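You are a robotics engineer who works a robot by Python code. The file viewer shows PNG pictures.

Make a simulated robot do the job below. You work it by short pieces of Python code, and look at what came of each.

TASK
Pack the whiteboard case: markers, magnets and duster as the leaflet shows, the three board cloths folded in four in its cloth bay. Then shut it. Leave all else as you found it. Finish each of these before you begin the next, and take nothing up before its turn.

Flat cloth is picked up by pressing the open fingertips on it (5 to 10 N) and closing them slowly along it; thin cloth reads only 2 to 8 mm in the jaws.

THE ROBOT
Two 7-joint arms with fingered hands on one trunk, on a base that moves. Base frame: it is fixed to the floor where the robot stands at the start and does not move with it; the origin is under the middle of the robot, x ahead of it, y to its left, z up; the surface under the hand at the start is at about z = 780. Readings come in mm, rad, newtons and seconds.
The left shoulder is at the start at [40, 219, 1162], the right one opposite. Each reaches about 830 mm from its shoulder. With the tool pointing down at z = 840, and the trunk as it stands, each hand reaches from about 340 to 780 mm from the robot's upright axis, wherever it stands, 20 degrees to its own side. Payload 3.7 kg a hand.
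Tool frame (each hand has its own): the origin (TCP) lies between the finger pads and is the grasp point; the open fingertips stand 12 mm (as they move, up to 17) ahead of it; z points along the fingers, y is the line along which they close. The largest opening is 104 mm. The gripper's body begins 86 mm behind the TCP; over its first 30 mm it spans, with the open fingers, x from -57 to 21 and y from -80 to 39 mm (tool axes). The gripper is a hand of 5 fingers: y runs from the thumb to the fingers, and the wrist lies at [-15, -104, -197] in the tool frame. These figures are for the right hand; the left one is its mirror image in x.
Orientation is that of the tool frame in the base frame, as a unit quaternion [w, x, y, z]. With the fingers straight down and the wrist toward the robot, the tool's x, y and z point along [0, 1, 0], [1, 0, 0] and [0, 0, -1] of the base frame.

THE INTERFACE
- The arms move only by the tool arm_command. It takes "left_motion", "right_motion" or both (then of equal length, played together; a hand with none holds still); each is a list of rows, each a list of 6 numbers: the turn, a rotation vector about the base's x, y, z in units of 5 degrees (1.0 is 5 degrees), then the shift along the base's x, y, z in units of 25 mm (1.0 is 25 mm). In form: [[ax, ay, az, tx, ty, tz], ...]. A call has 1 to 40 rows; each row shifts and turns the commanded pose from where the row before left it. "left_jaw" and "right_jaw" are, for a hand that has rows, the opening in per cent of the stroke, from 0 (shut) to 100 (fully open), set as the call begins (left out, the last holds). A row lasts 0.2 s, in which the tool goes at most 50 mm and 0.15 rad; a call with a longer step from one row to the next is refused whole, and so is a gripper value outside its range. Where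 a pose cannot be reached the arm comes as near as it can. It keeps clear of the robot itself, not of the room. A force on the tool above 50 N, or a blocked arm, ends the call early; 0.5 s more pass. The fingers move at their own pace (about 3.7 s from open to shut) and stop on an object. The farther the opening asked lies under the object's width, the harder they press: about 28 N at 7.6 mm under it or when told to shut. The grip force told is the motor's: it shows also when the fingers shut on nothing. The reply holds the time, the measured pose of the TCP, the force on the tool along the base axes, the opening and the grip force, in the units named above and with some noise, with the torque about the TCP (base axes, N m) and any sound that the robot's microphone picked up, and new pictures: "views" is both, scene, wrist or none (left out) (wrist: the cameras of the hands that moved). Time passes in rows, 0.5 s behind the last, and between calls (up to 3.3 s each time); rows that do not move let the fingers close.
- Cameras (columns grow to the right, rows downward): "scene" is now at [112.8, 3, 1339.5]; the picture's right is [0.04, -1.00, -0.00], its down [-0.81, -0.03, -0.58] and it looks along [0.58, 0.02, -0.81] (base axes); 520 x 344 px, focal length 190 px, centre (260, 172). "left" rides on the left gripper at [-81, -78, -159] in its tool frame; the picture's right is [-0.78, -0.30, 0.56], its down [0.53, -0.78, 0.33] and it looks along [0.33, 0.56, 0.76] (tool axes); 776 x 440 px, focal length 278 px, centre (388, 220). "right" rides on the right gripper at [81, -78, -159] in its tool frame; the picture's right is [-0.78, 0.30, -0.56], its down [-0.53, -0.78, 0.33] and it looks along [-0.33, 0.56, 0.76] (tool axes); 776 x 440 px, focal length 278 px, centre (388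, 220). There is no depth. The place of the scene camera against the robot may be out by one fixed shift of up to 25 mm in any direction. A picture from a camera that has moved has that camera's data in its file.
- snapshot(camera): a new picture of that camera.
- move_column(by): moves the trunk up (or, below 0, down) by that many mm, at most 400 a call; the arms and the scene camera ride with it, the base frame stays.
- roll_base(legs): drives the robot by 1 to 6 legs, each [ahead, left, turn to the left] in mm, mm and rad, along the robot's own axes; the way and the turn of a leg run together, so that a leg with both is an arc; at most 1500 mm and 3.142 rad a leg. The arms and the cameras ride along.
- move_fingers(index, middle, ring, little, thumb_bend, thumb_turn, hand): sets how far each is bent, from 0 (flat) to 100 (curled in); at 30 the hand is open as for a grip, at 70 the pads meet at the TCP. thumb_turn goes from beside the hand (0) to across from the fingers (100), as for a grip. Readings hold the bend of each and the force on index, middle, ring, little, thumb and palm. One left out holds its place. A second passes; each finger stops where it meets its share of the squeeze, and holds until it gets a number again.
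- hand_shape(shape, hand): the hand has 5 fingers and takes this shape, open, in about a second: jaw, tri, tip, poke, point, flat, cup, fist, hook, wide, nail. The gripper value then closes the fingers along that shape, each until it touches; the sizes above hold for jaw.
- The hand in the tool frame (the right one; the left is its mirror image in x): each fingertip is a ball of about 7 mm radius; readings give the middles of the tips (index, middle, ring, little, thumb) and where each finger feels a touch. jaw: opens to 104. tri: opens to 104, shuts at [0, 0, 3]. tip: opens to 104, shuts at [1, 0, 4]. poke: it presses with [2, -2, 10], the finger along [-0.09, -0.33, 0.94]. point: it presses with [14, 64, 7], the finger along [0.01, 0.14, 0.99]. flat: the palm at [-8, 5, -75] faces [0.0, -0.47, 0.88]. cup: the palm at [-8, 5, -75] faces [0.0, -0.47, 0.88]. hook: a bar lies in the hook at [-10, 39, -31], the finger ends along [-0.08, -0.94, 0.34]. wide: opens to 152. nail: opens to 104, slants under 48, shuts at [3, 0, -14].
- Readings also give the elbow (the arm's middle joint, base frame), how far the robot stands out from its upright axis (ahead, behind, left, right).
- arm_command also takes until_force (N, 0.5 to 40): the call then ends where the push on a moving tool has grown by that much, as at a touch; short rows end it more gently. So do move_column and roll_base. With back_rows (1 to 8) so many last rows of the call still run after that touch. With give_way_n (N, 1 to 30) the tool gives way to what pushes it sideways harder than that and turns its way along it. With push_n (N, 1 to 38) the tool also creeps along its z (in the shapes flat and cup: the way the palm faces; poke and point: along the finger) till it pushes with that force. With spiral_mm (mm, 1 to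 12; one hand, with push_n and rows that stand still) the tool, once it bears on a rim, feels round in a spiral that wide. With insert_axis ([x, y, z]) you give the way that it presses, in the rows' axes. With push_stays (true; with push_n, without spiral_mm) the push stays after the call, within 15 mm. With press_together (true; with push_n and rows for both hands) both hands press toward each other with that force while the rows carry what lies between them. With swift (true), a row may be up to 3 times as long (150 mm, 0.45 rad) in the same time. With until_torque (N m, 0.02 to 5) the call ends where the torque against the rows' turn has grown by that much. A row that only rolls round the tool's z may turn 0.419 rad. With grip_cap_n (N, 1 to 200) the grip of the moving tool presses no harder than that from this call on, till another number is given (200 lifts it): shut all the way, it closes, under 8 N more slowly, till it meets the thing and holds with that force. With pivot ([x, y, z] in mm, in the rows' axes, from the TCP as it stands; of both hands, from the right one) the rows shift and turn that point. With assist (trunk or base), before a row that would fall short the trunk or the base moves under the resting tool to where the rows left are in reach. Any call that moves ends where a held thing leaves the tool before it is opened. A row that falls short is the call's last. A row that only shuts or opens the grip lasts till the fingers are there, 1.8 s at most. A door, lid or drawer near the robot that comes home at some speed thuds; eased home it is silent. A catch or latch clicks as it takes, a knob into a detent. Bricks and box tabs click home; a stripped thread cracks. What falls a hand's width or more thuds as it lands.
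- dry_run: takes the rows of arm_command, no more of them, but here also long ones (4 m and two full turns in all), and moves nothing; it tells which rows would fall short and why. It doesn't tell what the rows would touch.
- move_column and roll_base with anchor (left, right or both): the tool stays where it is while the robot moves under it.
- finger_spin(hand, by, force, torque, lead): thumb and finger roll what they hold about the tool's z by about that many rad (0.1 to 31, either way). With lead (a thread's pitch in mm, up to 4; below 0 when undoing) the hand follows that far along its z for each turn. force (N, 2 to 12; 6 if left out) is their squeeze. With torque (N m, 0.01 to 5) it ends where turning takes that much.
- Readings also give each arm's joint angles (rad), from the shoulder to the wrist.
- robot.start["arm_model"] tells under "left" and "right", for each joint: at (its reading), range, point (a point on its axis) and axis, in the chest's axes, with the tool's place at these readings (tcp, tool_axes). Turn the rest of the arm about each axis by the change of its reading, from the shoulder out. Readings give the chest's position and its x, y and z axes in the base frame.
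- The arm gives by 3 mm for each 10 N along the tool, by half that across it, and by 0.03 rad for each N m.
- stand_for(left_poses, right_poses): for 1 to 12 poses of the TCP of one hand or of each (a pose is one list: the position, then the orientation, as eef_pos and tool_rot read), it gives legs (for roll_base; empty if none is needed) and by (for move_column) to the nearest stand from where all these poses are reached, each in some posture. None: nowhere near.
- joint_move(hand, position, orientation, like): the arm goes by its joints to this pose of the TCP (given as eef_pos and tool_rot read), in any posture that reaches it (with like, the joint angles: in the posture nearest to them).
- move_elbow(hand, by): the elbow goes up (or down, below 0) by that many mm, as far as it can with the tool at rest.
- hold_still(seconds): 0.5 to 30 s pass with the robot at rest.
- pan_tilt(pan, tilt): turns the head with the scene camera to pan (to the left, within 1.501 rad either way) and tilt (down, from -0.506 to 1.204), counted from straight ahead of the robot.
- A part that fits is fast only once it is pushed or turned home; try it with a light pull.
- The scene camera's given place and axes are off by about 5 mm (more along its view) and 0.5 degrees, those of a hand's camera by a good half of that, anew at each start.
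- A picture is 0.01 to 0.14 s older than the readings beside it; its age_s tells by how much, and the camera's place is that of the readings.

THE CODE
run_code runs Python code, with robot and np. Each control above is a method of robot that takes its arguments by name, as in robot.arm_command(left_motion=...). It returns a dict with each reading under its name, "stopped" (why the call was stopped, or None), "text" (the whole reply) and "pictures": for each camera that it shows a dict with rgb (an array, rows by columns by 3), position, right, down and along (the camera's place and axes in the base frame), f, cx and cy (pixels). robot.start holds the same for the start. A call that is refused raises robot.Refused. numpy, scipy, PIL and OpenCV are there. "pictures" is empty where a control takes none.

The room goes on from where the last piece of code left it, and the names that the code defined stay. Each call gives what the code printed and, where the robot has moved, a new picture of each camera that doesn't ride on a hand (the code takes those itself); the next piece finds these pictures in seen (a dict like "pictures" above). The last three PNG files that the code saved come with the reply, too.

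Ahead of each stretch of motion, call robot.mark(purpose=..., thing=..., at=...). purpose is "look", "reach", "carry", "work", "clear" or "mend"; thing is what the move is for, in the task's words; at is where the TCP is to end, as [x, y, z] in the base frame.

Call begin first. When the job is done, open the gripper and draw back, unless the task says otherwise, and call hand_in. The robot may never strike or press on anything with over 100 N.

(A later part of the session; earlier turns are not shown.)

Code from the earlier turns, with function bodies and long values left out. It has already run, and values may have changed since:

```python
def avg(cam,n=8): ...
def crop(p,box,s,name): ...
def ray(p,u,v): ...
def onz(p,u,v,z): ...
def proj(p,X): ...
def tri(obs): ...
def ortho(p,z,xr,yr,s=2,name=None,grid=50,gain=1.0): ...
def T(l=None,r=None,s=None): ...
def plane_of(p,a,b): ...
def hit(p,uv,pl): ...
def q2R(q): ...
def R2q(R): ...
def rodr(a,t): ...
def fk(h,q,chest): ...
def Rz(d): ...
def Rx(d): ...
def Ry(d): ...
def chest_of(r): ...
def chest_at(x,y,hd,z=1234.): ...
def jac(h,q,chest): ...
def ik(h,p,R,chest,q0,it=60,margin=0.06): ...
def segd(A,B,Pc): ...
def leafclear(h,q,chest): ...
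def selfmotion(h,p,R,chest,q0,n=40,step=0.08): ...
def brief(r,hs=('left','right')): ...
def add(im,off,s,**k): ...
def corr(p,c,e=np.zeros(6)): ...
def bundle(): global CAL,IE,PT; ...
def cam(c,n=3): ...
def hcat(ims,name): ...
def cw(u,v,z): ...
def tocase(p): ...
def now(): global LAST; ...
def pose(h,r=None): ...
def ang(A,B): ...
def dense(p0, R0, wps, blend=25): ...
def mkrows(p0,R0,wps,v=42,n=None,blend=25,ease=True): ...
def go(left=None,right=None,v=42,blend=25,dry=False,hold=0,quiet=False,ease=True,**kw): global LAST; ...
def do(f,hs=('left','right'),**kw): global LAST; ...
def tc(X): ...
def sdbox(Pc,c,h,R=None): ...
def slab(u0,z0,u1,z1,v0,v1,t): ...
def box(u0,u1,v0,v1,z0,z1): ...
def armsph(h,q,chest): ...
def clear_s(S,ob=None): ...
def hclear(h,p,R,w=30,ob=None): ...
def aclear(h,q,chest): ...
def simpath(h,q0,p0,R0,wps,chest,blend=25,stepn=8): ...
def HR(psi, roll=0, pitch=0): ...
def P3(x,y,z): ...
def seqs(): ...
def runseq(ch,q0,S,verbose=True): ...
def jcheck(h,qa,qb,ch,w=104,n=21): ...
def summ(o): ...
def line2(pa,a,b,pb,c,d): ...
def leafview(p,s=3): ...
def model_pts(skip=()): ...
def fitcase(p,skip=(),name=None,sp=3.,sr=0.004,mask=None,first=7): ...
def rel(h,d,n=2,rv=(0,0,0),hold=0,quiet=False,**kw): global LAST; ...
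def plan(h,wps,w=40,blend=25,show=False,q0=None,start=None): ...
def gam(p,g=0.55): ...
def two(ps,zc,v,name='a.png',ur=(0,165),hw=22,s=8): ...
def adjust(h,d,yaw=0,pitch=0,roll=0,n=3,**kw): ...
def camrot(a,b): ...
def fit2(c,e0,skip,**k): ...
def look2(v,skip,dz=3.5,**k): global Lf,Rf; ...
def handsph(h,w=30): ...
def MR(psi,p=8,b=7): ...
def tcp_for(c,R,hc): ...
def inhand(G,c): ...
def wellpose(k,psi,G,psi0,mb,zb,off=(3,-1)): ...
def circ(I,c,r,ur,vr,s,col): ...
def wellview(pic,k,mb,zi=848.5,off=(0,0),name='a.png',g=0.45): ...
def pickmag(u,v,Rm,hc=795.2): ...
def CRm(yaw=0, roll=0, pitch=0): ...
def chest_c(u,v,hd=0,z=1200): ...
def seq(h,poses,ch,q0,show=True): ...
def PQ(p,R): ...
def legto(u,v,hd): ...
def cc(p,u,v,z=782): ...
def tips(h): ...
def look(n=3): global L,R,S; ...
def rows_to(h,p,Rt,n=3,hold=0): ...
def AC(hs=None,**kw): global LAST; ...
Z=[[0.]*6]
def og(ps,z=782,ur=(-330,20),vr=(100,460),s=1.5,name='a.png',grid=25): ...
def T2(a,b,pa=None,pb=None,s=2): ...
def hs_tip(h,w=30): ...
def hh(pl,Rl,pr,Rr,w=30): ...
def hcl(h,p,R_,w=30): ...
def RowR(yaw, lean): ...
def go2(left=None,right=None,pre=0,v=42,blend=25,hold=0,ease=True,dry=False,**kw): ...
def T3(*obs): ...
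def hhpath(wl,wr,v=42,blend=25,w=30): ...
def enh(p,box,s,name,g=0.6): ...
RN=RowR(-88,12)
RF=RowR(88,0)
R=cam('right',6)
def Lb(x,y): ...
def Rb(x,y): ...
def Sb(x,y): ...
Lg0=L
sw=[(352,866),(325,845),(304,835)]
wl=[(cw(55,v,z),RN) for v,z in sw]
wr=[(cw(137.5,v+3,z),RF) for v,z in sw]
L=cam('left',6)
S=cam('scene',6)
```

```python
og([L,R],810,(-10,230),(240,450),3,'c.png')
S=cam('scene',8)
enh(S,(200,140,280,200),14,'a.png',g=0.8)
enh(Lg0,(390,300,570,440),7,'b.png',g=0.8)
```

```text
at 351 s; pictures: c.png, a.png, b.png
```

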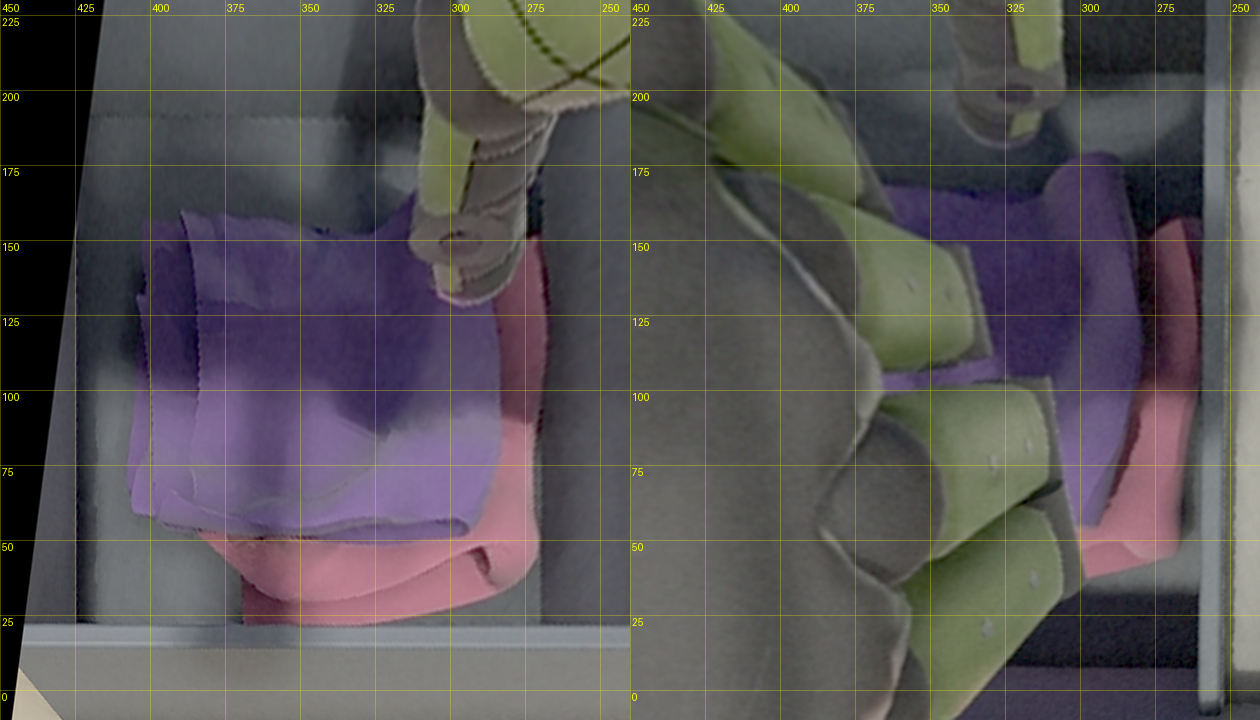

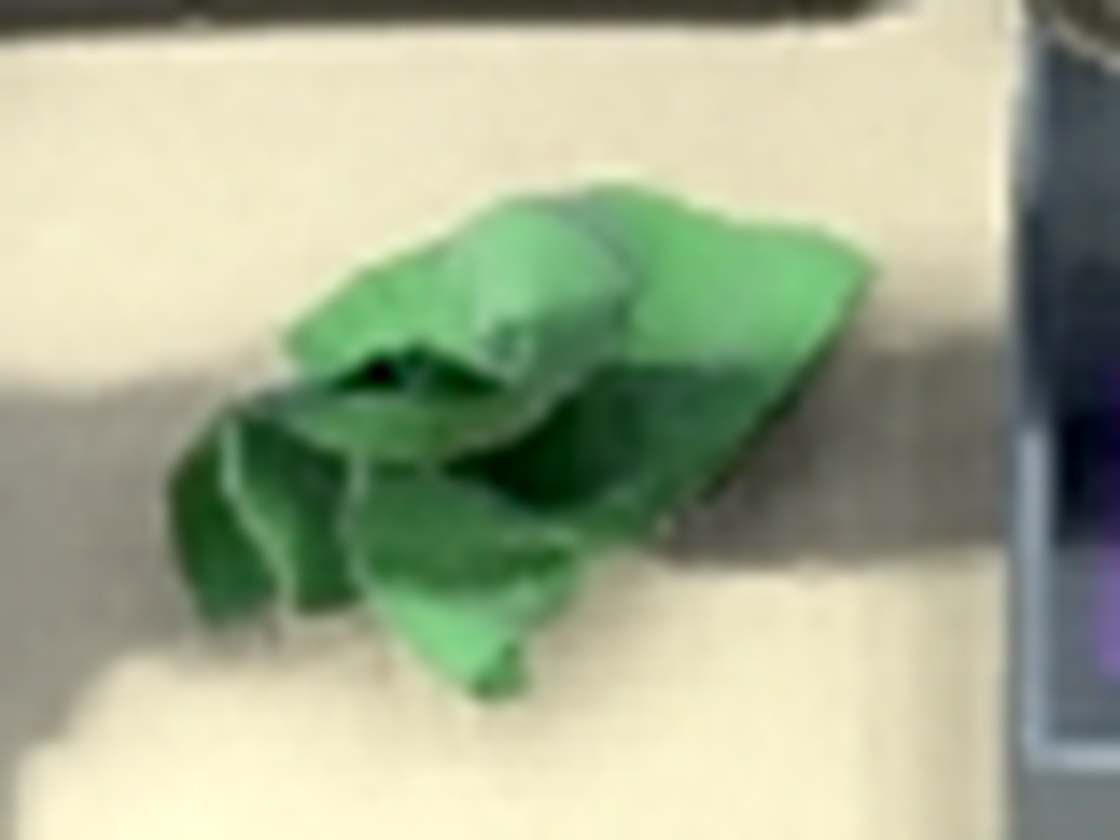

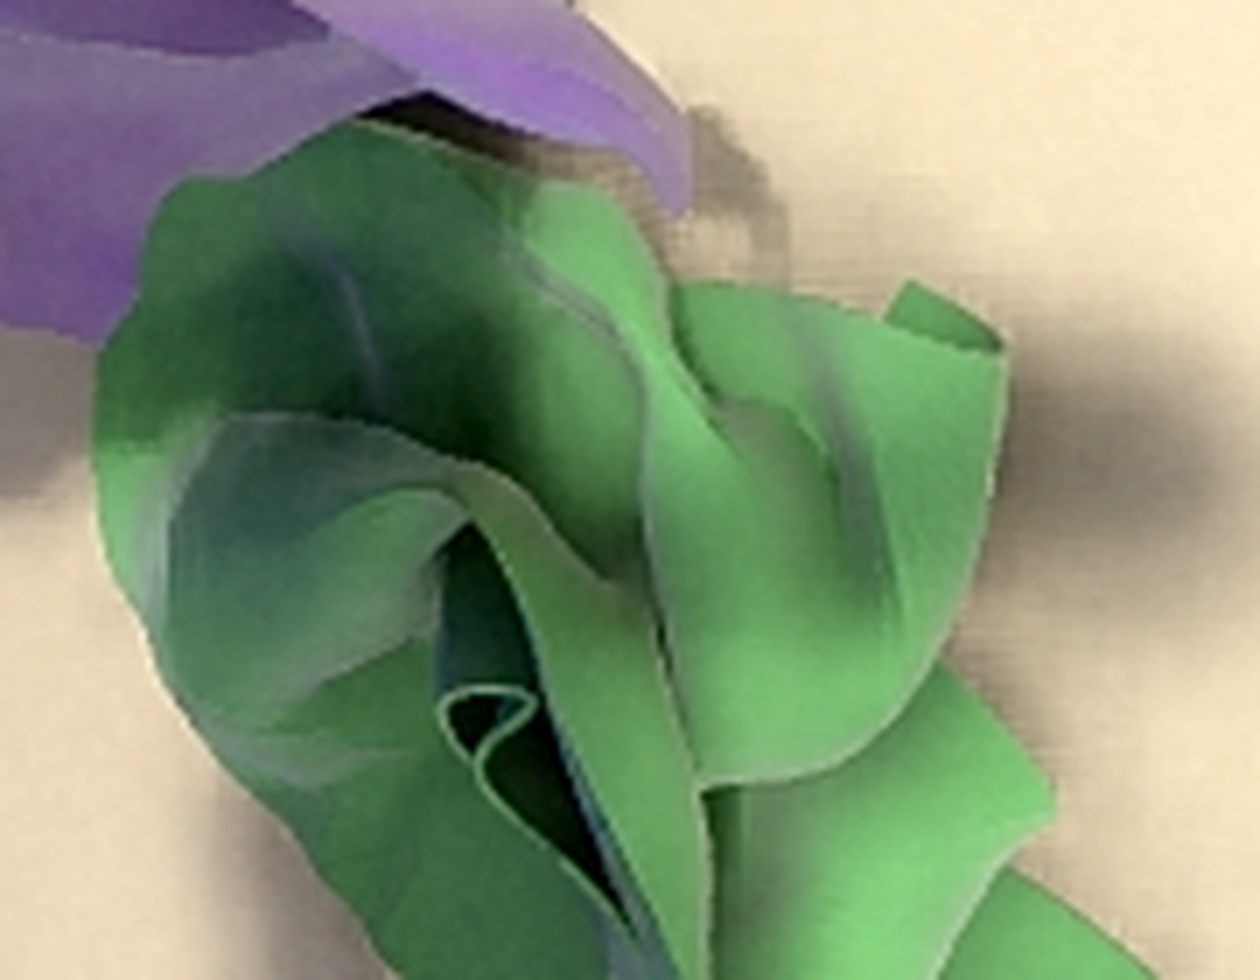

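```python
wl=[(cw(45,420,945),RowR(-80,8)),(cw(35,600,945),CRm(-45)),(cw(40,700,930),CRm(-15))]
wr=[(cw(120,340,950),CRm(80)),(cw(70,420,955),CRm(50)),(cw(30,485,945),CRm(15))]
plan('left',wl,show=5);plan('right',wr,show=4);print(hhpath(wl,wr))
```

```text
left fail 0 arm (178.1, 'lid', 17) hand (50.5, 'lwall', 13) @7/50 lim 0.34 j4 jump 0.04 min|q6| 0.75 q [1.44, 1.2, -1.67, 2.17, 0.89, -0.96, 0.93] elbow [ 419. 1004. 1177.]
    [629. 317. 924.] [1.47, 0.11, -1.7, 1.48, 1.37, -0.75, -0.17] (178.1, 'lid', 17) (52.5, 'front', 18)
    [630. 366. 934.] [1.49, 0.26, -1.69, 1.64, 1.36, -0.76, -0.09] (188.8, 'lid', 17) (54.8, 'lwall', 13)
    [631. 415. 943.] [1.51, 0.42, -1.68, 1.76, 1.37, -0.77, -0.05] (209.1, 'lid', 17) (54.7, 'lwall', 13)
    [633. 460. 945.] [1.51, 0.56, -1.69, 1.87, 1.31, -0.78, 0.09] (237.8, 'lid', 17) (56.1, 'lwall', 18)
    [636. 504. 945.] [1.51, 0.69, -1.69, 1.96, 1.25, -0.8, 0.23] (263.6, 'lwall', 19) (69.8, 'lwall', 18)
    [638. 547. 945.] [1.51, 0.82, -1.69, 2.03, 1.21, -0.82, 0.35] (285.7, 'lwall', 19) (101.6, 'lwall', 18)
    [641. 591. 945.] [1.5, 0.94, -1.68, 2.08, 1.19, -0.84, 0.43] (298.7, 'wallB', 17) (140.3, 'lwall', 18)
    [645. 624. 942.] [1.49, 1.03, -1.68, 2.12, 1.11, -0.86, 0.56] (309.7, 'wallB', 17) (172.4, 'lwall', 18)
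    [650. 653. 938.] [1.47, 1.1, -1.68, 2.15, 1.02, -0.9, 0.7] (320.1, 'wallB', 17) (201.3, 'lwall', 18)
    [654. 682. 933.] [1.45, 1.16, -1.68, 2.17, 0.94, -0.93, 0.84] (328.6, 'wallB', 17) (231.6, 'lwall', 18)
right fail 0 arm (69.4, 'lid', 19) hand (54.4, 'lid', 9) @0/44 lim 0.50 j4 jump 0.10 min|q6| 0.64 q [1.68, 0.33, -1.87, 2.01, 0.88, -1.25, 1.62] elbow [ 498.  179. 1224.]
    [712. 310. 925.] [1.48, 0.66, -1.66, 1.24, 2.13, -1.07, -1.15] (69.4, 'lid', 19) (54.4, 'lid', 9)
    [699. 332. 944.] [1.54, 0.7, -1.71, 1.42, 2.07, -0.96, -0.9] (81.4, 'leaf', 7) (70.1, 'lid', 9)
    [689. 353. 951.] [1.6, 0.72, -1.77, 1.55, 1.97, -0.84, -0.64] (90.5, 'leaf', 7) (72.1, 'lwall', 18)
    [679. 372. 952.] [1.66, 0.71, -1.84, 1.67, 1.83, -0.73, -0.35] (103.0, 'leaf', 7) (66.1, 'lwall', 18)
    [670. 392. 953.] [1.72, 0.69, -1.92, 1.77, 1.64, -0.65, -0.0] (119.7, 'leaf', 7) (64.5, 'lwall', 18)
    [661. 412. 954.] [1.77, 0.65, -1.97, 1.85, 1.41, -0.64, 0.38] (134.8, 'leaf', 7) (65.6, 'lwall', 19)
    [653. 429. 954.] [1.77, 0.61, -1.96, 1.92, 1.2, -0.71, 0.71] (141.3, 'leaf', 7) (66.3, 'lwall', 19)
    [646. 442. 952.] [1.75, 0.56, -1.94, 1.96, 1.06, -0.81, 0.97] (144.3, 'leaf', 7) (63.7, 'lwall', 13)
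    [640. 456. 950.] [1.72, 0.51, -1.91, 2.0, 0.96, -0.93, 1.19] (149.9, 'leaf', 7) (62.5, 'lwall', 13)
    [633. 470. 948.] [1.7, 0.44, -1.89, 2.01, 0.9, -1.06, 1.37] (159.9, 'leaf', 7) (64.6, 'lwall', 13)
    [627. 484. 946.] [1.69, 0.37, -1.88, 2.02, 0.88, -1.19, 1.54] (173.6, 'leaf', 7) (70.1, 'lwall', 13)
[14.6, 6.5, -1.1, 7.0, 26.1, 40.7, 54.2, 73.6, 90.1, 75.1, 60.4, 47.2, 38.0, 34.5]
at 351 s; pictures: none, as the robot has not moved
```

```python
wl=[(cw(40,430,945),RowR(-86,10)),(cw(30,610,945),CRm(-50)),(cw(40,700,930),CRm(-20))]
wr=[(cw(145,322,950),CRm(88)),(cw(140,380,958),CRm(75)),(cw(35,485,945),CRm(20))]
plan('left',wl);plan('right',wr);c=hhpath(wl,wr);print(c)
if min(c)>15:
    robot.mark(purpose='reach',thing='green board cloth',at=list(cw(40,700,930)))
    r=go2(wl,wr,left_jaw=30,right_jaw=30)
    look()
    og([L,R,S],795,(20,270),(450,720),2,'a.png')
```

```text
left fail 0 arm (178.1, 'lid', 17) hand (49.7, 'lwall', 13) @7/52 lim 0.36 j4 jump 0.03 min|q6| 0.75 q [1.45, 1.21, -1.69, 2.15, 0.95, -0.9, 0.8] elbow [ 416. 1007. 1179.]
right fail 0 arm (67.3, 'tab', 19) hand (52.4, 'lid', 9) @4/43 lim 0.51 j4 jump 0.10 min|q6| 0.60 q [1.73, 0.34, -1.93, 2.0, 0.9, -1.13, 1.55] elbow [ 495.  176. 1239.]
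[28.2, 34.5, 36.2, 35.1, 39.1, 55.0, 74.6, 90.9, 104.8, 106.4, 87.4, 69.8, 57.3, 52.5]
t=354.4 stopped=None base=[189.1, 522.2, -0.114] chest=[191.8, 522.4, 1195.0]
 left pos=[658.4, 702.8, 929.9] F=[-0.1, 0.5, -0.3] w=30.4 gf=0.0 ff=[0.0, 0.0, 0.0, 0.0, 0.0, 0.0] elbow=[416.1, 1007.0, 1176.9] q=[1.445, 1.208, -1.67, 2.161, 0.955, -0.92, 0.813]
 right pos=[629.0, 490.8, 945.2] F=[-0.1, -0.6, 0.1] w=30.4 gf=0.0 ff=[0.0, 0.1, 0.0, 0.0, 0.0, 0.0] elbow=[493.1, 176.9, 1242.0] q=[1.745, 0.342, -1.934, 2.007, 0.901, -1.129, 1.564]
 extra: {"left joints allow a turn about the tool's z of": [3.491, -2.269], "right joints allow a turn about the tool's z of": [1.92, -0.698]}
at 354 s; pictures: scene, l.png, r.png, a.png
```

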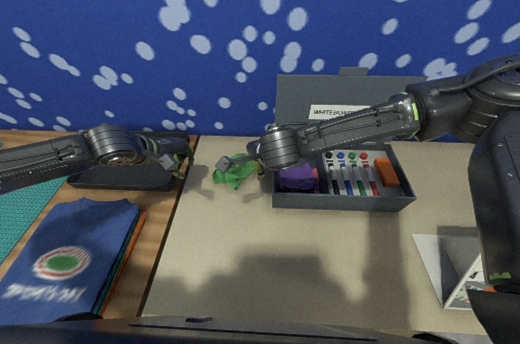

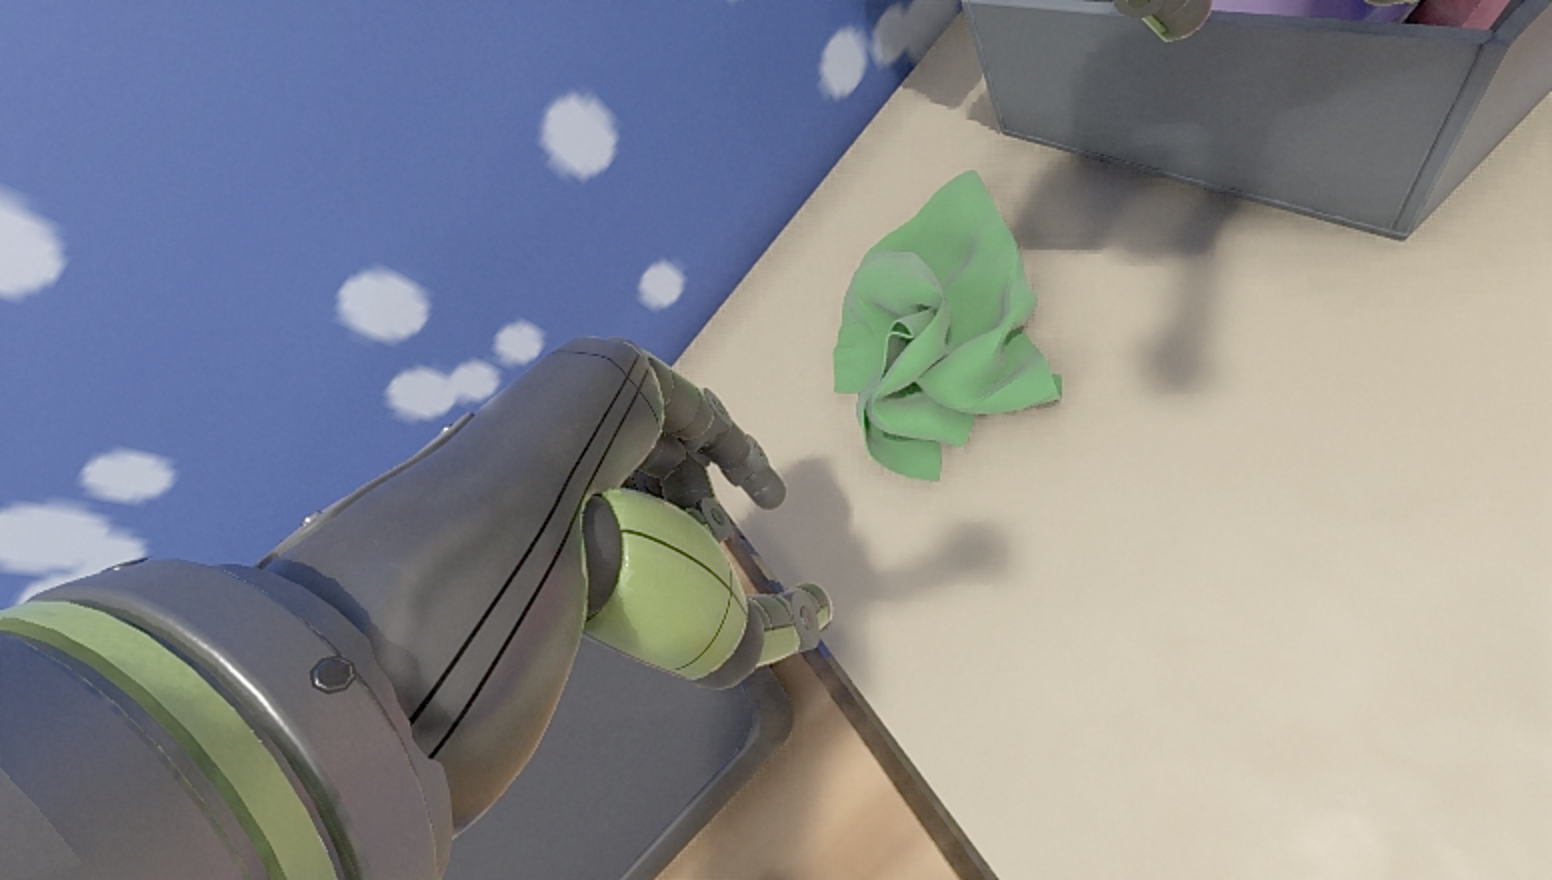

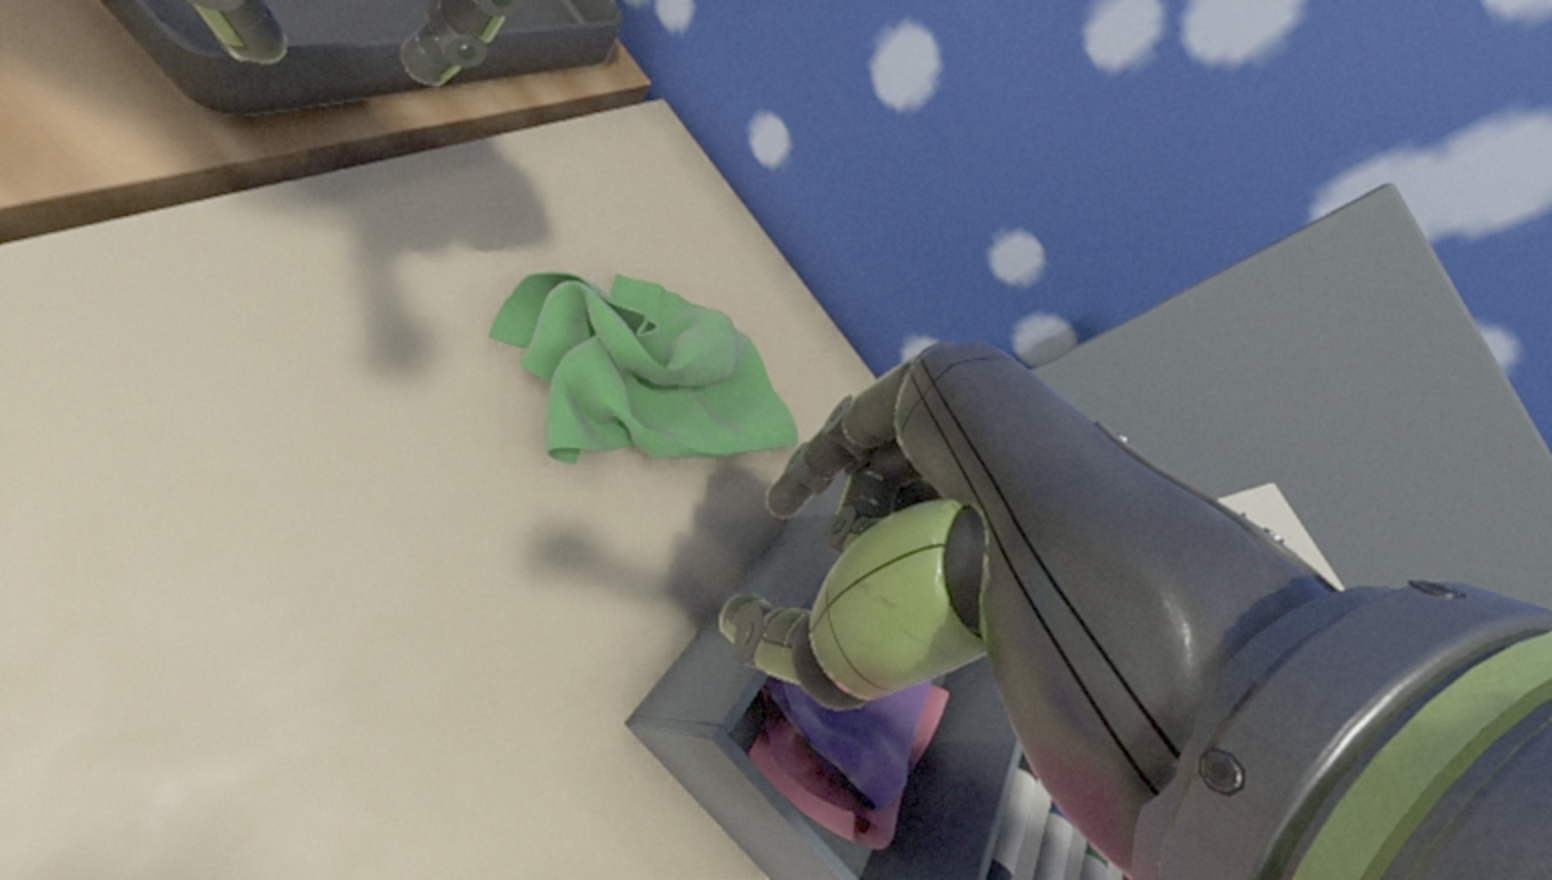

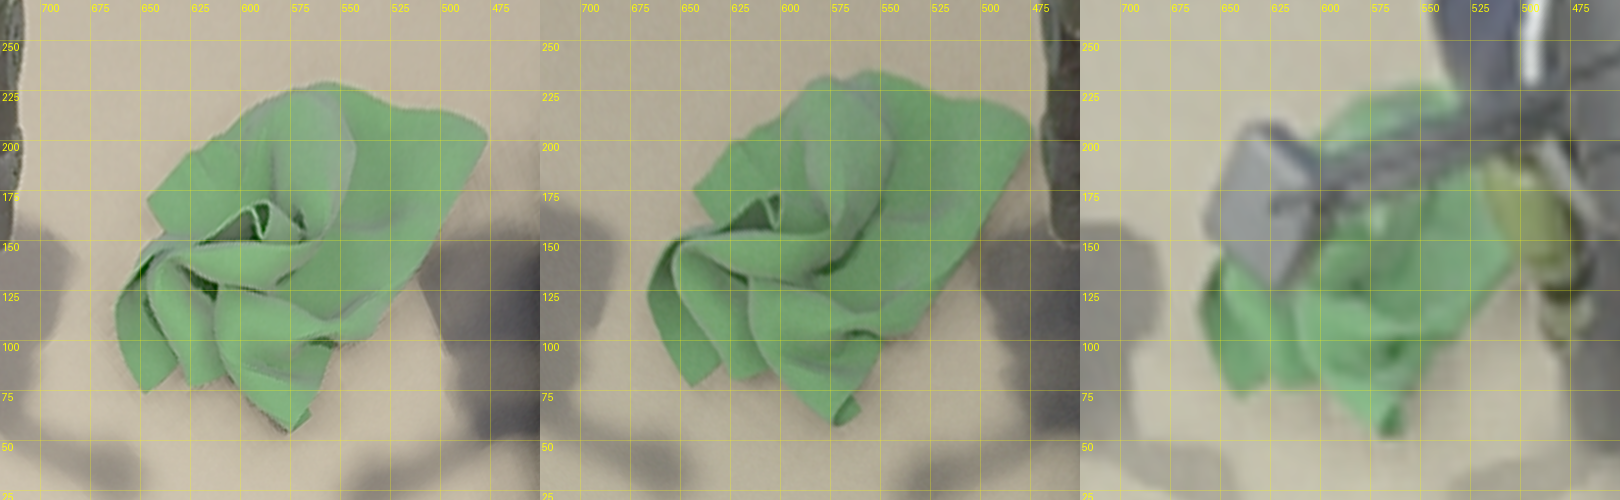

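```python
L=cam('left',10);R=cam('right',10)
enh(L,(405,75,545,250),7,'b.png',g=1.0); enh(R,(235,125,410,245),8,'c.png',g=1.0)
Lg1,Rg1=L,R
```

```text
at 354 s; pictures: b.png, c.png
```

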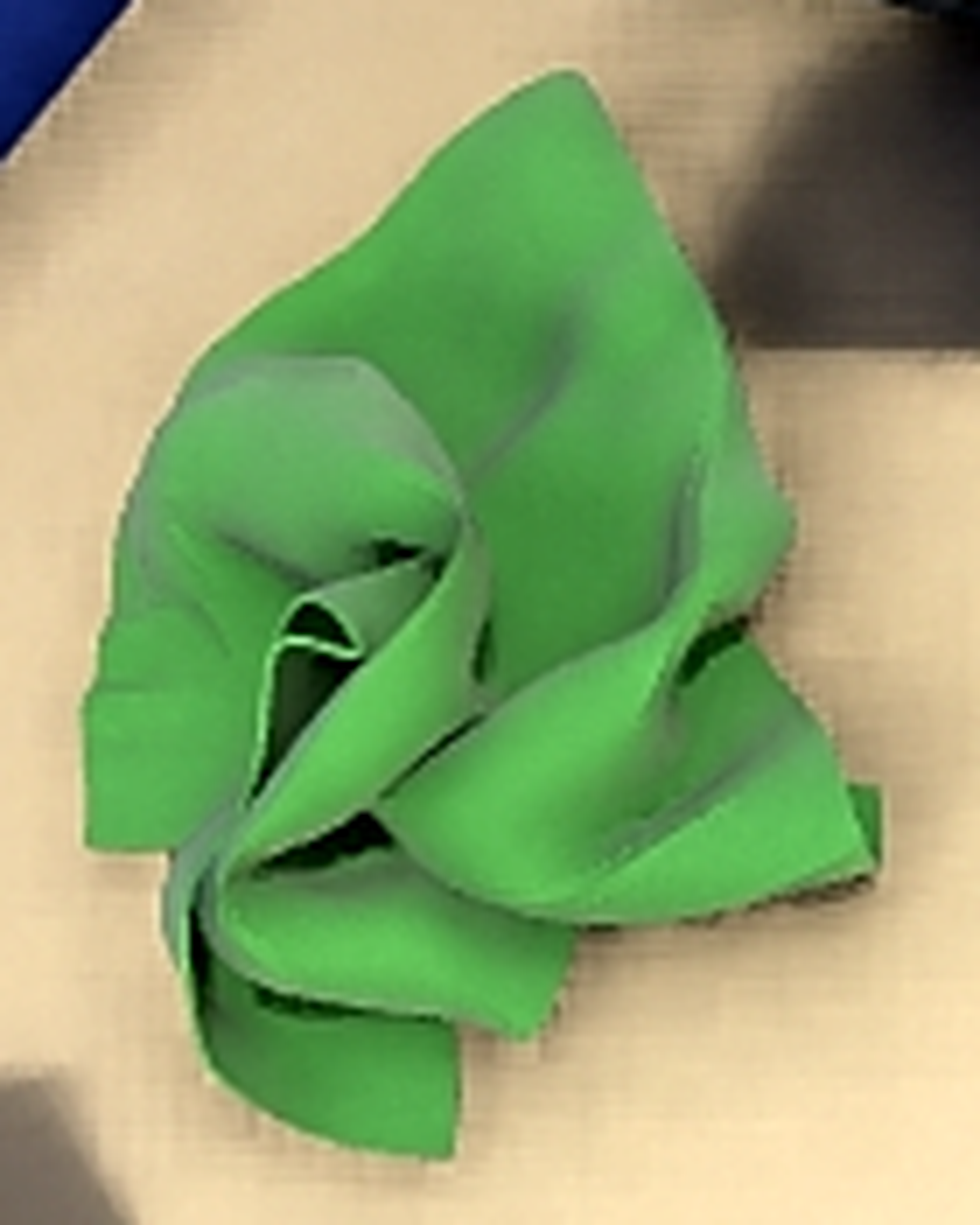

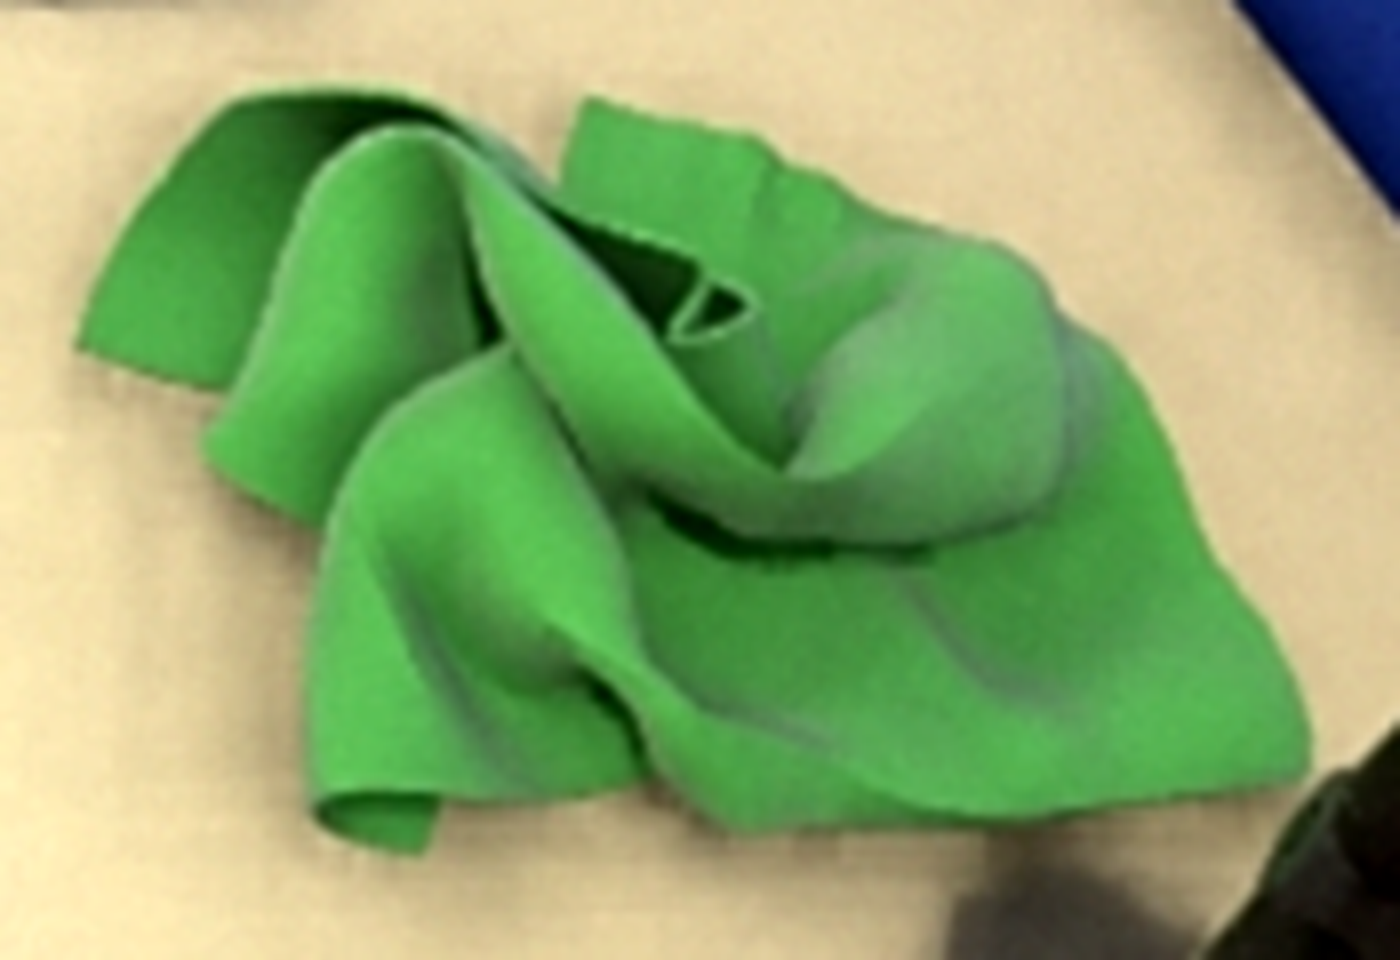

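```python
def Lb(x,y): return (405+x/7-0.5,75+y/7-0.5)
def Rb(x,y): return (235+x/8-0.5,125+y/8-0.5)
for nm,l,r in [('C4',(88,850),(588,97)),('C3',(452,1160),(78,348)),('C2',(880,788),(422,855)),('curl',(868,865),(315,800)),('C1',(575,72),(1310,765)),('C4 edge kink',(88,695),(755,140)),('S1',(360,652),(678,340)),('S2',(290,640),(705,270)),('S3',(315,595),(752,300)),('pet2',(525,1040),(205,445)),('e',(792,520),(740,830)),('ctr',(460,510),(790,470))]:
    print(nm,T3((L,*Lb(*l)),(R,*Rb(*r))),'L781',cc(L,*Lb(*l),781),'R781',cc(R,*Rb(*r),781))
og([L,R],782,(120,260),(560,700),5,'a.png',grid=10)
```

```text
C4 (array([178.8, 646.9, 787.6]), [2.0, 2.0]) L781 [181.4 646.9 781. ] R781 [186.6 649.6 781. ]
C3 (array([ 79. , 647.7, 786.9]), [1.3, 1.3]) L781 [ 80.2 647.7 781. ] R781 [ 83.2 649.9 781. ]
C2 (array([ 68.4, 561.1, 784.4]), [1.0, 1.0]) L781 [ 68.8 560.2 781. ] R781 [ 71.  561.3 781. ]
curl (array([ 57.1, 575. , 796. ]), [1.1, 1.1]) L781 [ 61.8 571.4 781. ] R781 [ 64.4 576.8 781. ]
C1 (array([204.1, 475.5, 795.2]), [1.5, 1.5]) L781 [214.7 467.7 781. ] R781 [218.8 472.4 781. ]
C4 edge kink (array([194. , 624. , 798.4]), [1.0, 1.0]) L781 [207.6 622.6 781. ] R781 [210.4 629.1 781. ]
S1 (array([130. , 595.4, 829.3]), [1.9, 1.9]) L781 [162.4 585.6 781. ] R781 [167.6 605.6 781. ]
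S2 (array([138.2, 600.8, 834.5]), [1.8, 1.8]) L781 [176.9 590.9 781. ] R781 [182.  613.5 781. ]
S3 (array([139.1, 593.1, 836.7]), [2.2, 2.2]) L781 [179.4 581.1 781. ] R781 [185.8 604.8 781. ]
pet2 (array([ 81.1, 625.5, 792.3]), [1.4, 1.4]) L781 [ 84.9 624.7 781. ] R781 [ 88.2 628.8 781. ]
e (array([104.7, 534.2, 795.9]), [0.8, 0.8]) L781 [112.  528.6 781. ] R781 [114. 534. 781.]
ctr (array([127.9, 570.1, 834.6]), [0.7, 0.7]) L781 [166.2 553.5 781. ] R781 [168.1 576.5 781. ]
at 354 s; pictures: a.png
```

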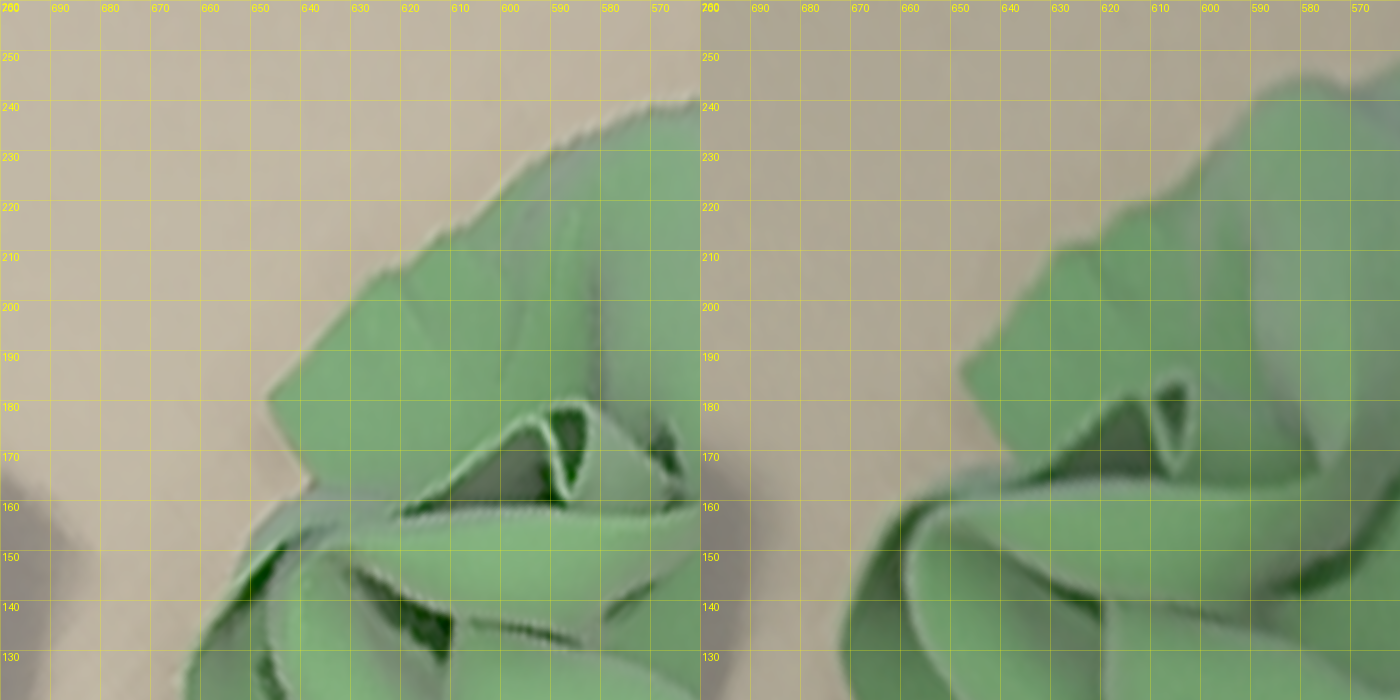

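```python
RL4=CRm(-15)
wl=[(cw(150,650,890),RL4),(cw(183,622,850),RL4),(cw(183,622,826),RL4)]
plan('left',wl);print(hh(wl[-1][0],RL4,*pose('right'),30),hh(wl[0][0],RL4,*pose('right'),30),hh(cw(110,670,905),RL4,*pose('right'),30))
robot.mark(purpose='reach',thing='green board cloth',at=list(cw(183,622,794)))
r=go2(wl,None,v=35,left_jaw=29)
print(tips('left')[[0,4]])
look()
og([L,R],782,(120,260),(560,700),5,'a.png',grid=10)
```

```text
left fail 0 arm (190.9, 'wallB', 17) hand (101.3, 'wallB', 15) @20/22 lim 0.36 j4 jump 0.04 min|q6| 0.77 q [1.28, 0.64, -1.69, 1.45, 0.86, -0.77, 0.88] elbow [ 527.  879. 1117.]
(20.7, 22, 14) (50.7, 22, 4) (57.1, 22, 22)
t=356.4 stopped=None base=[189.1, 522.2, -0.114] chest=[192.5, 521.9, 1195.0]
 left pos=[791.0, 607.8, 825.7] F=[0.1, 0.4, -0.2] w=30.4 gf=0.0 ff=[0.1, 0.0, 0.0, 0.0, 0.1, 0.0] elbow=[524.8, 881.1, 1117.0] q=[1.276, 0.649, -1.679, 1.47, 0.846, -0.773, 0.888]
 extra: {"left joints allow a turn about the tool's z of": [0.349, -2.094]}
[[204.5 614.2 821.7]
 [160.  625.8 822.5]]
at 356 s; pictures: scene, l.png, r.png, a.png
```

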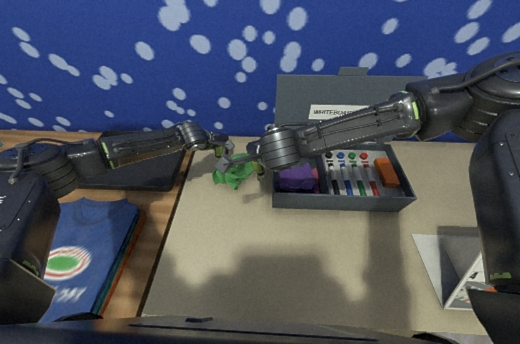

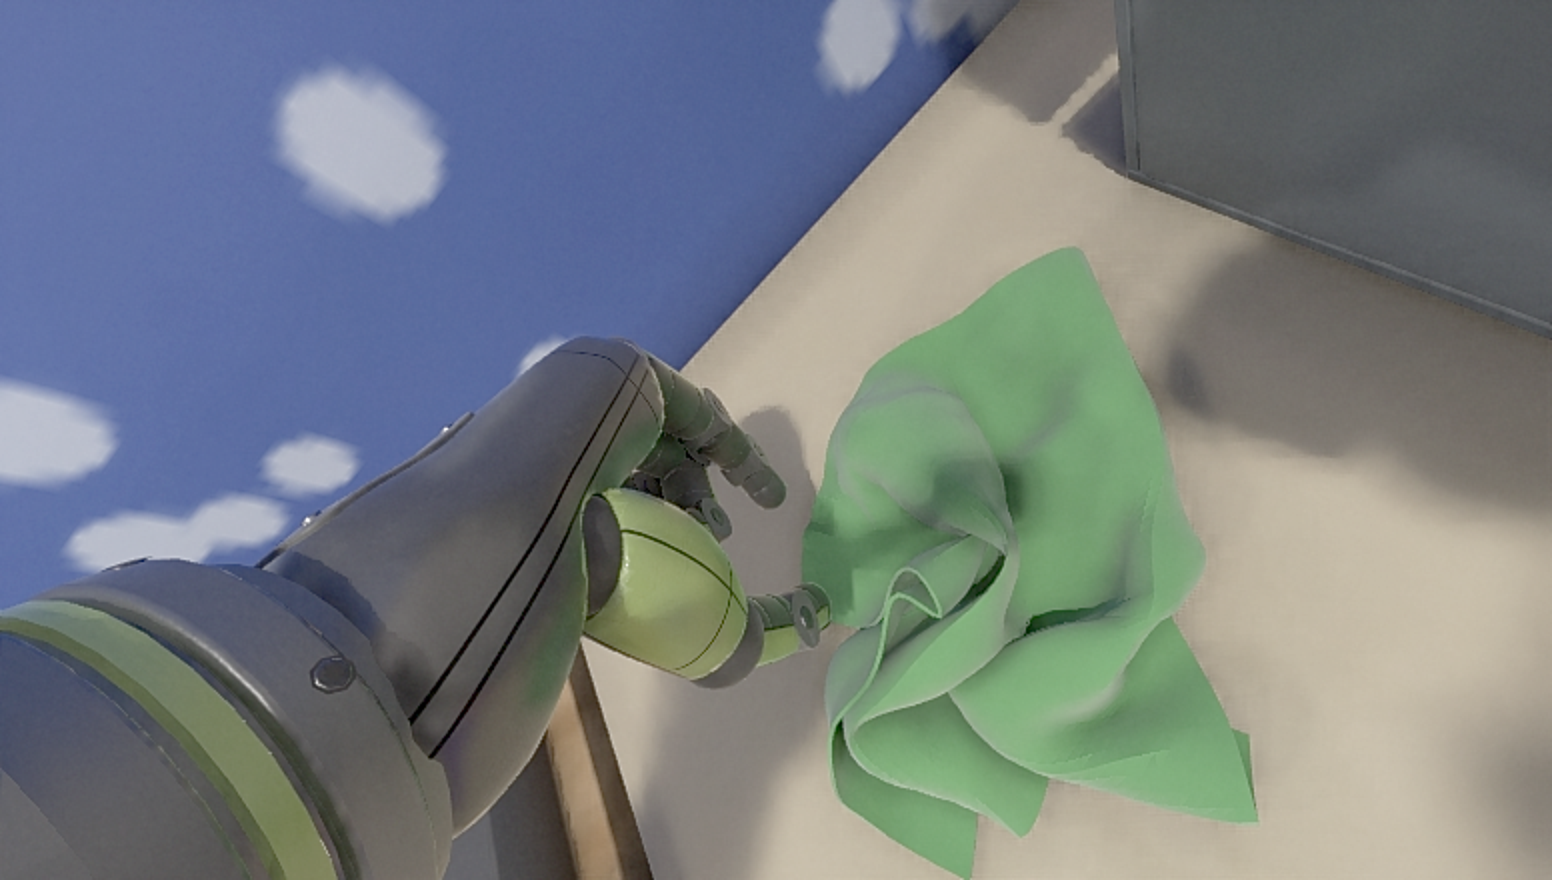

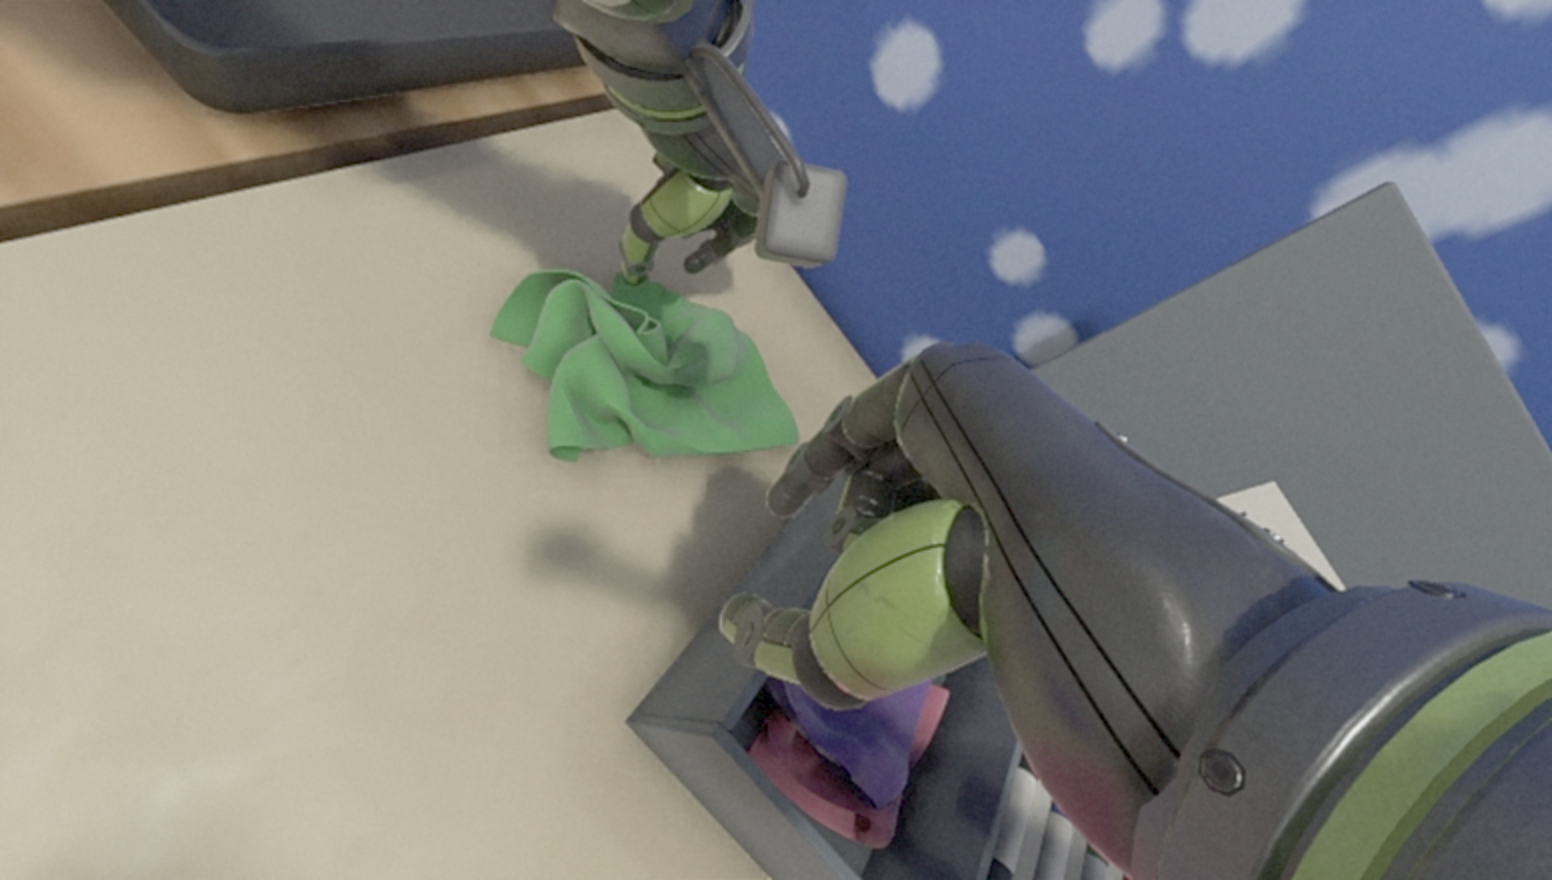

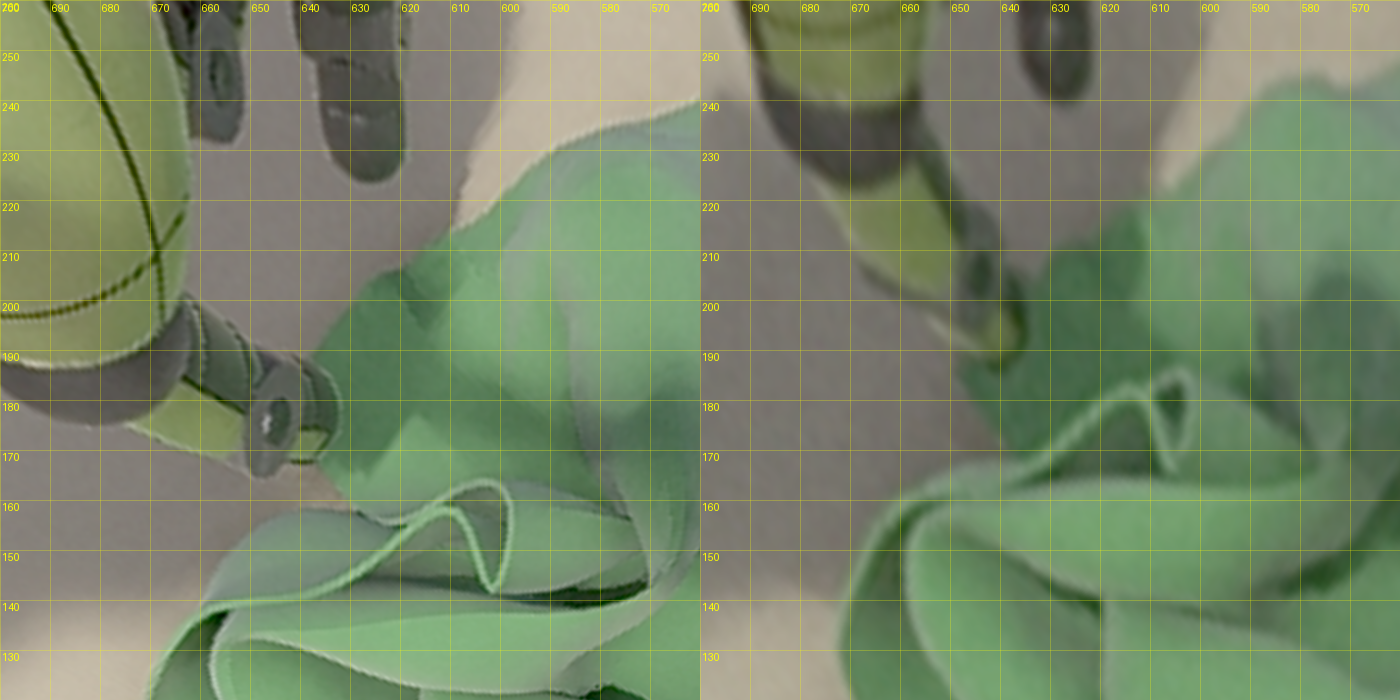

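```python
r=AC(left_motion=rows_to('left',cw(185.5,618.5,799),RL4,3,4),push_n=5)
print(tips('left')[[0,4]])
r=AC(left_motion=Z*3,push_n=5,left_jaw=0,grip_cap_n=10)
print(tips('left')[[0,4]])
robot.mark(purpose='work',thing='green board cloth',at=list(cw(185,640,830)))
r=go2([(cw(186,625,815),RL4),(cw(185,645,830),CRm(-22))],None,v=15)
print(tips('left')[[0,4]])
look()
```

```text
t=358.3 stopped=None base=[189.1, 522.2, -0.114] chest=[191.4, 521.5, 1194.9]
 left pos=[793.8, 604.5, 792.9] F=[-1.1, -0.4, 4.9] w=26.9 gf=0.1 ff=[0.0, 0.0, 0.0, 0.0, 0.0, 0.0] elbow=[525.1, 868.1, 1098.2] q=[1.211, 0.604, -1.677, 1.384, 0.791, -0.721, 0.895]
 extra: {'left_mean force': [-0.54, 0.46, 4.64], 'right_mean force': [-0.09, -0.52, 0.18], "left joints allow a turn about the tool's z of": [0.349, -1.92]}
[[205.6 612.  788.8]
 [163.2 623.  789.7]]
t=361.0 stopped=None base=[189.2, 522.2, -0.114] chest=[192.0, 521.6, 1194.9]
 left pos=[793.0, 605.7, 790.6] F=[-0.2, 0.3, 2.3] w=0.0 gf=9.5 ff=[0.0, 0.0, 0.0, 0.1, 0.1, 0.1] elbow=[525.0, 868.0, 1097.0] q=[1.21, 0.602, -1.681, 1.381, 0.789, -0.723, 0.895]
 extra: {'left_mean force': [-0.42, 0.46, 2.82], 'right_mean force': [-0.16, -0.52, 0.19], "left joints allow a turn about the tool's z of": [0.349, -1.92]}
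[[179.4 612.3 788.3]
 [188.8 621.  788.7]]
t=362.7 stopped=None base=[189.1, 522.2, -0.114] chest=[192.4, 521.9, 1194.9]
 left pos=[795.9, 632.6, 828.8] F=[0.1, 0.3, -0.5] w=0.0 gf=3.4 ff=[0.1, 0.0, 0.1, 0.0, 0.1, 0.0] elbow=[517.0, 897.1, 1122.8] q=[1.292, 0.709, -1.684, 1.435, 1.025, -0.672, 0.604]
 extra: {"left joints allow a turn about the tool's z of": [0.175, -2.269]}
[[182.8 642.2 825.6]
 [185.5 652.4 827.7]]
at 363 s; pictures: scene, l.png, r.png
```

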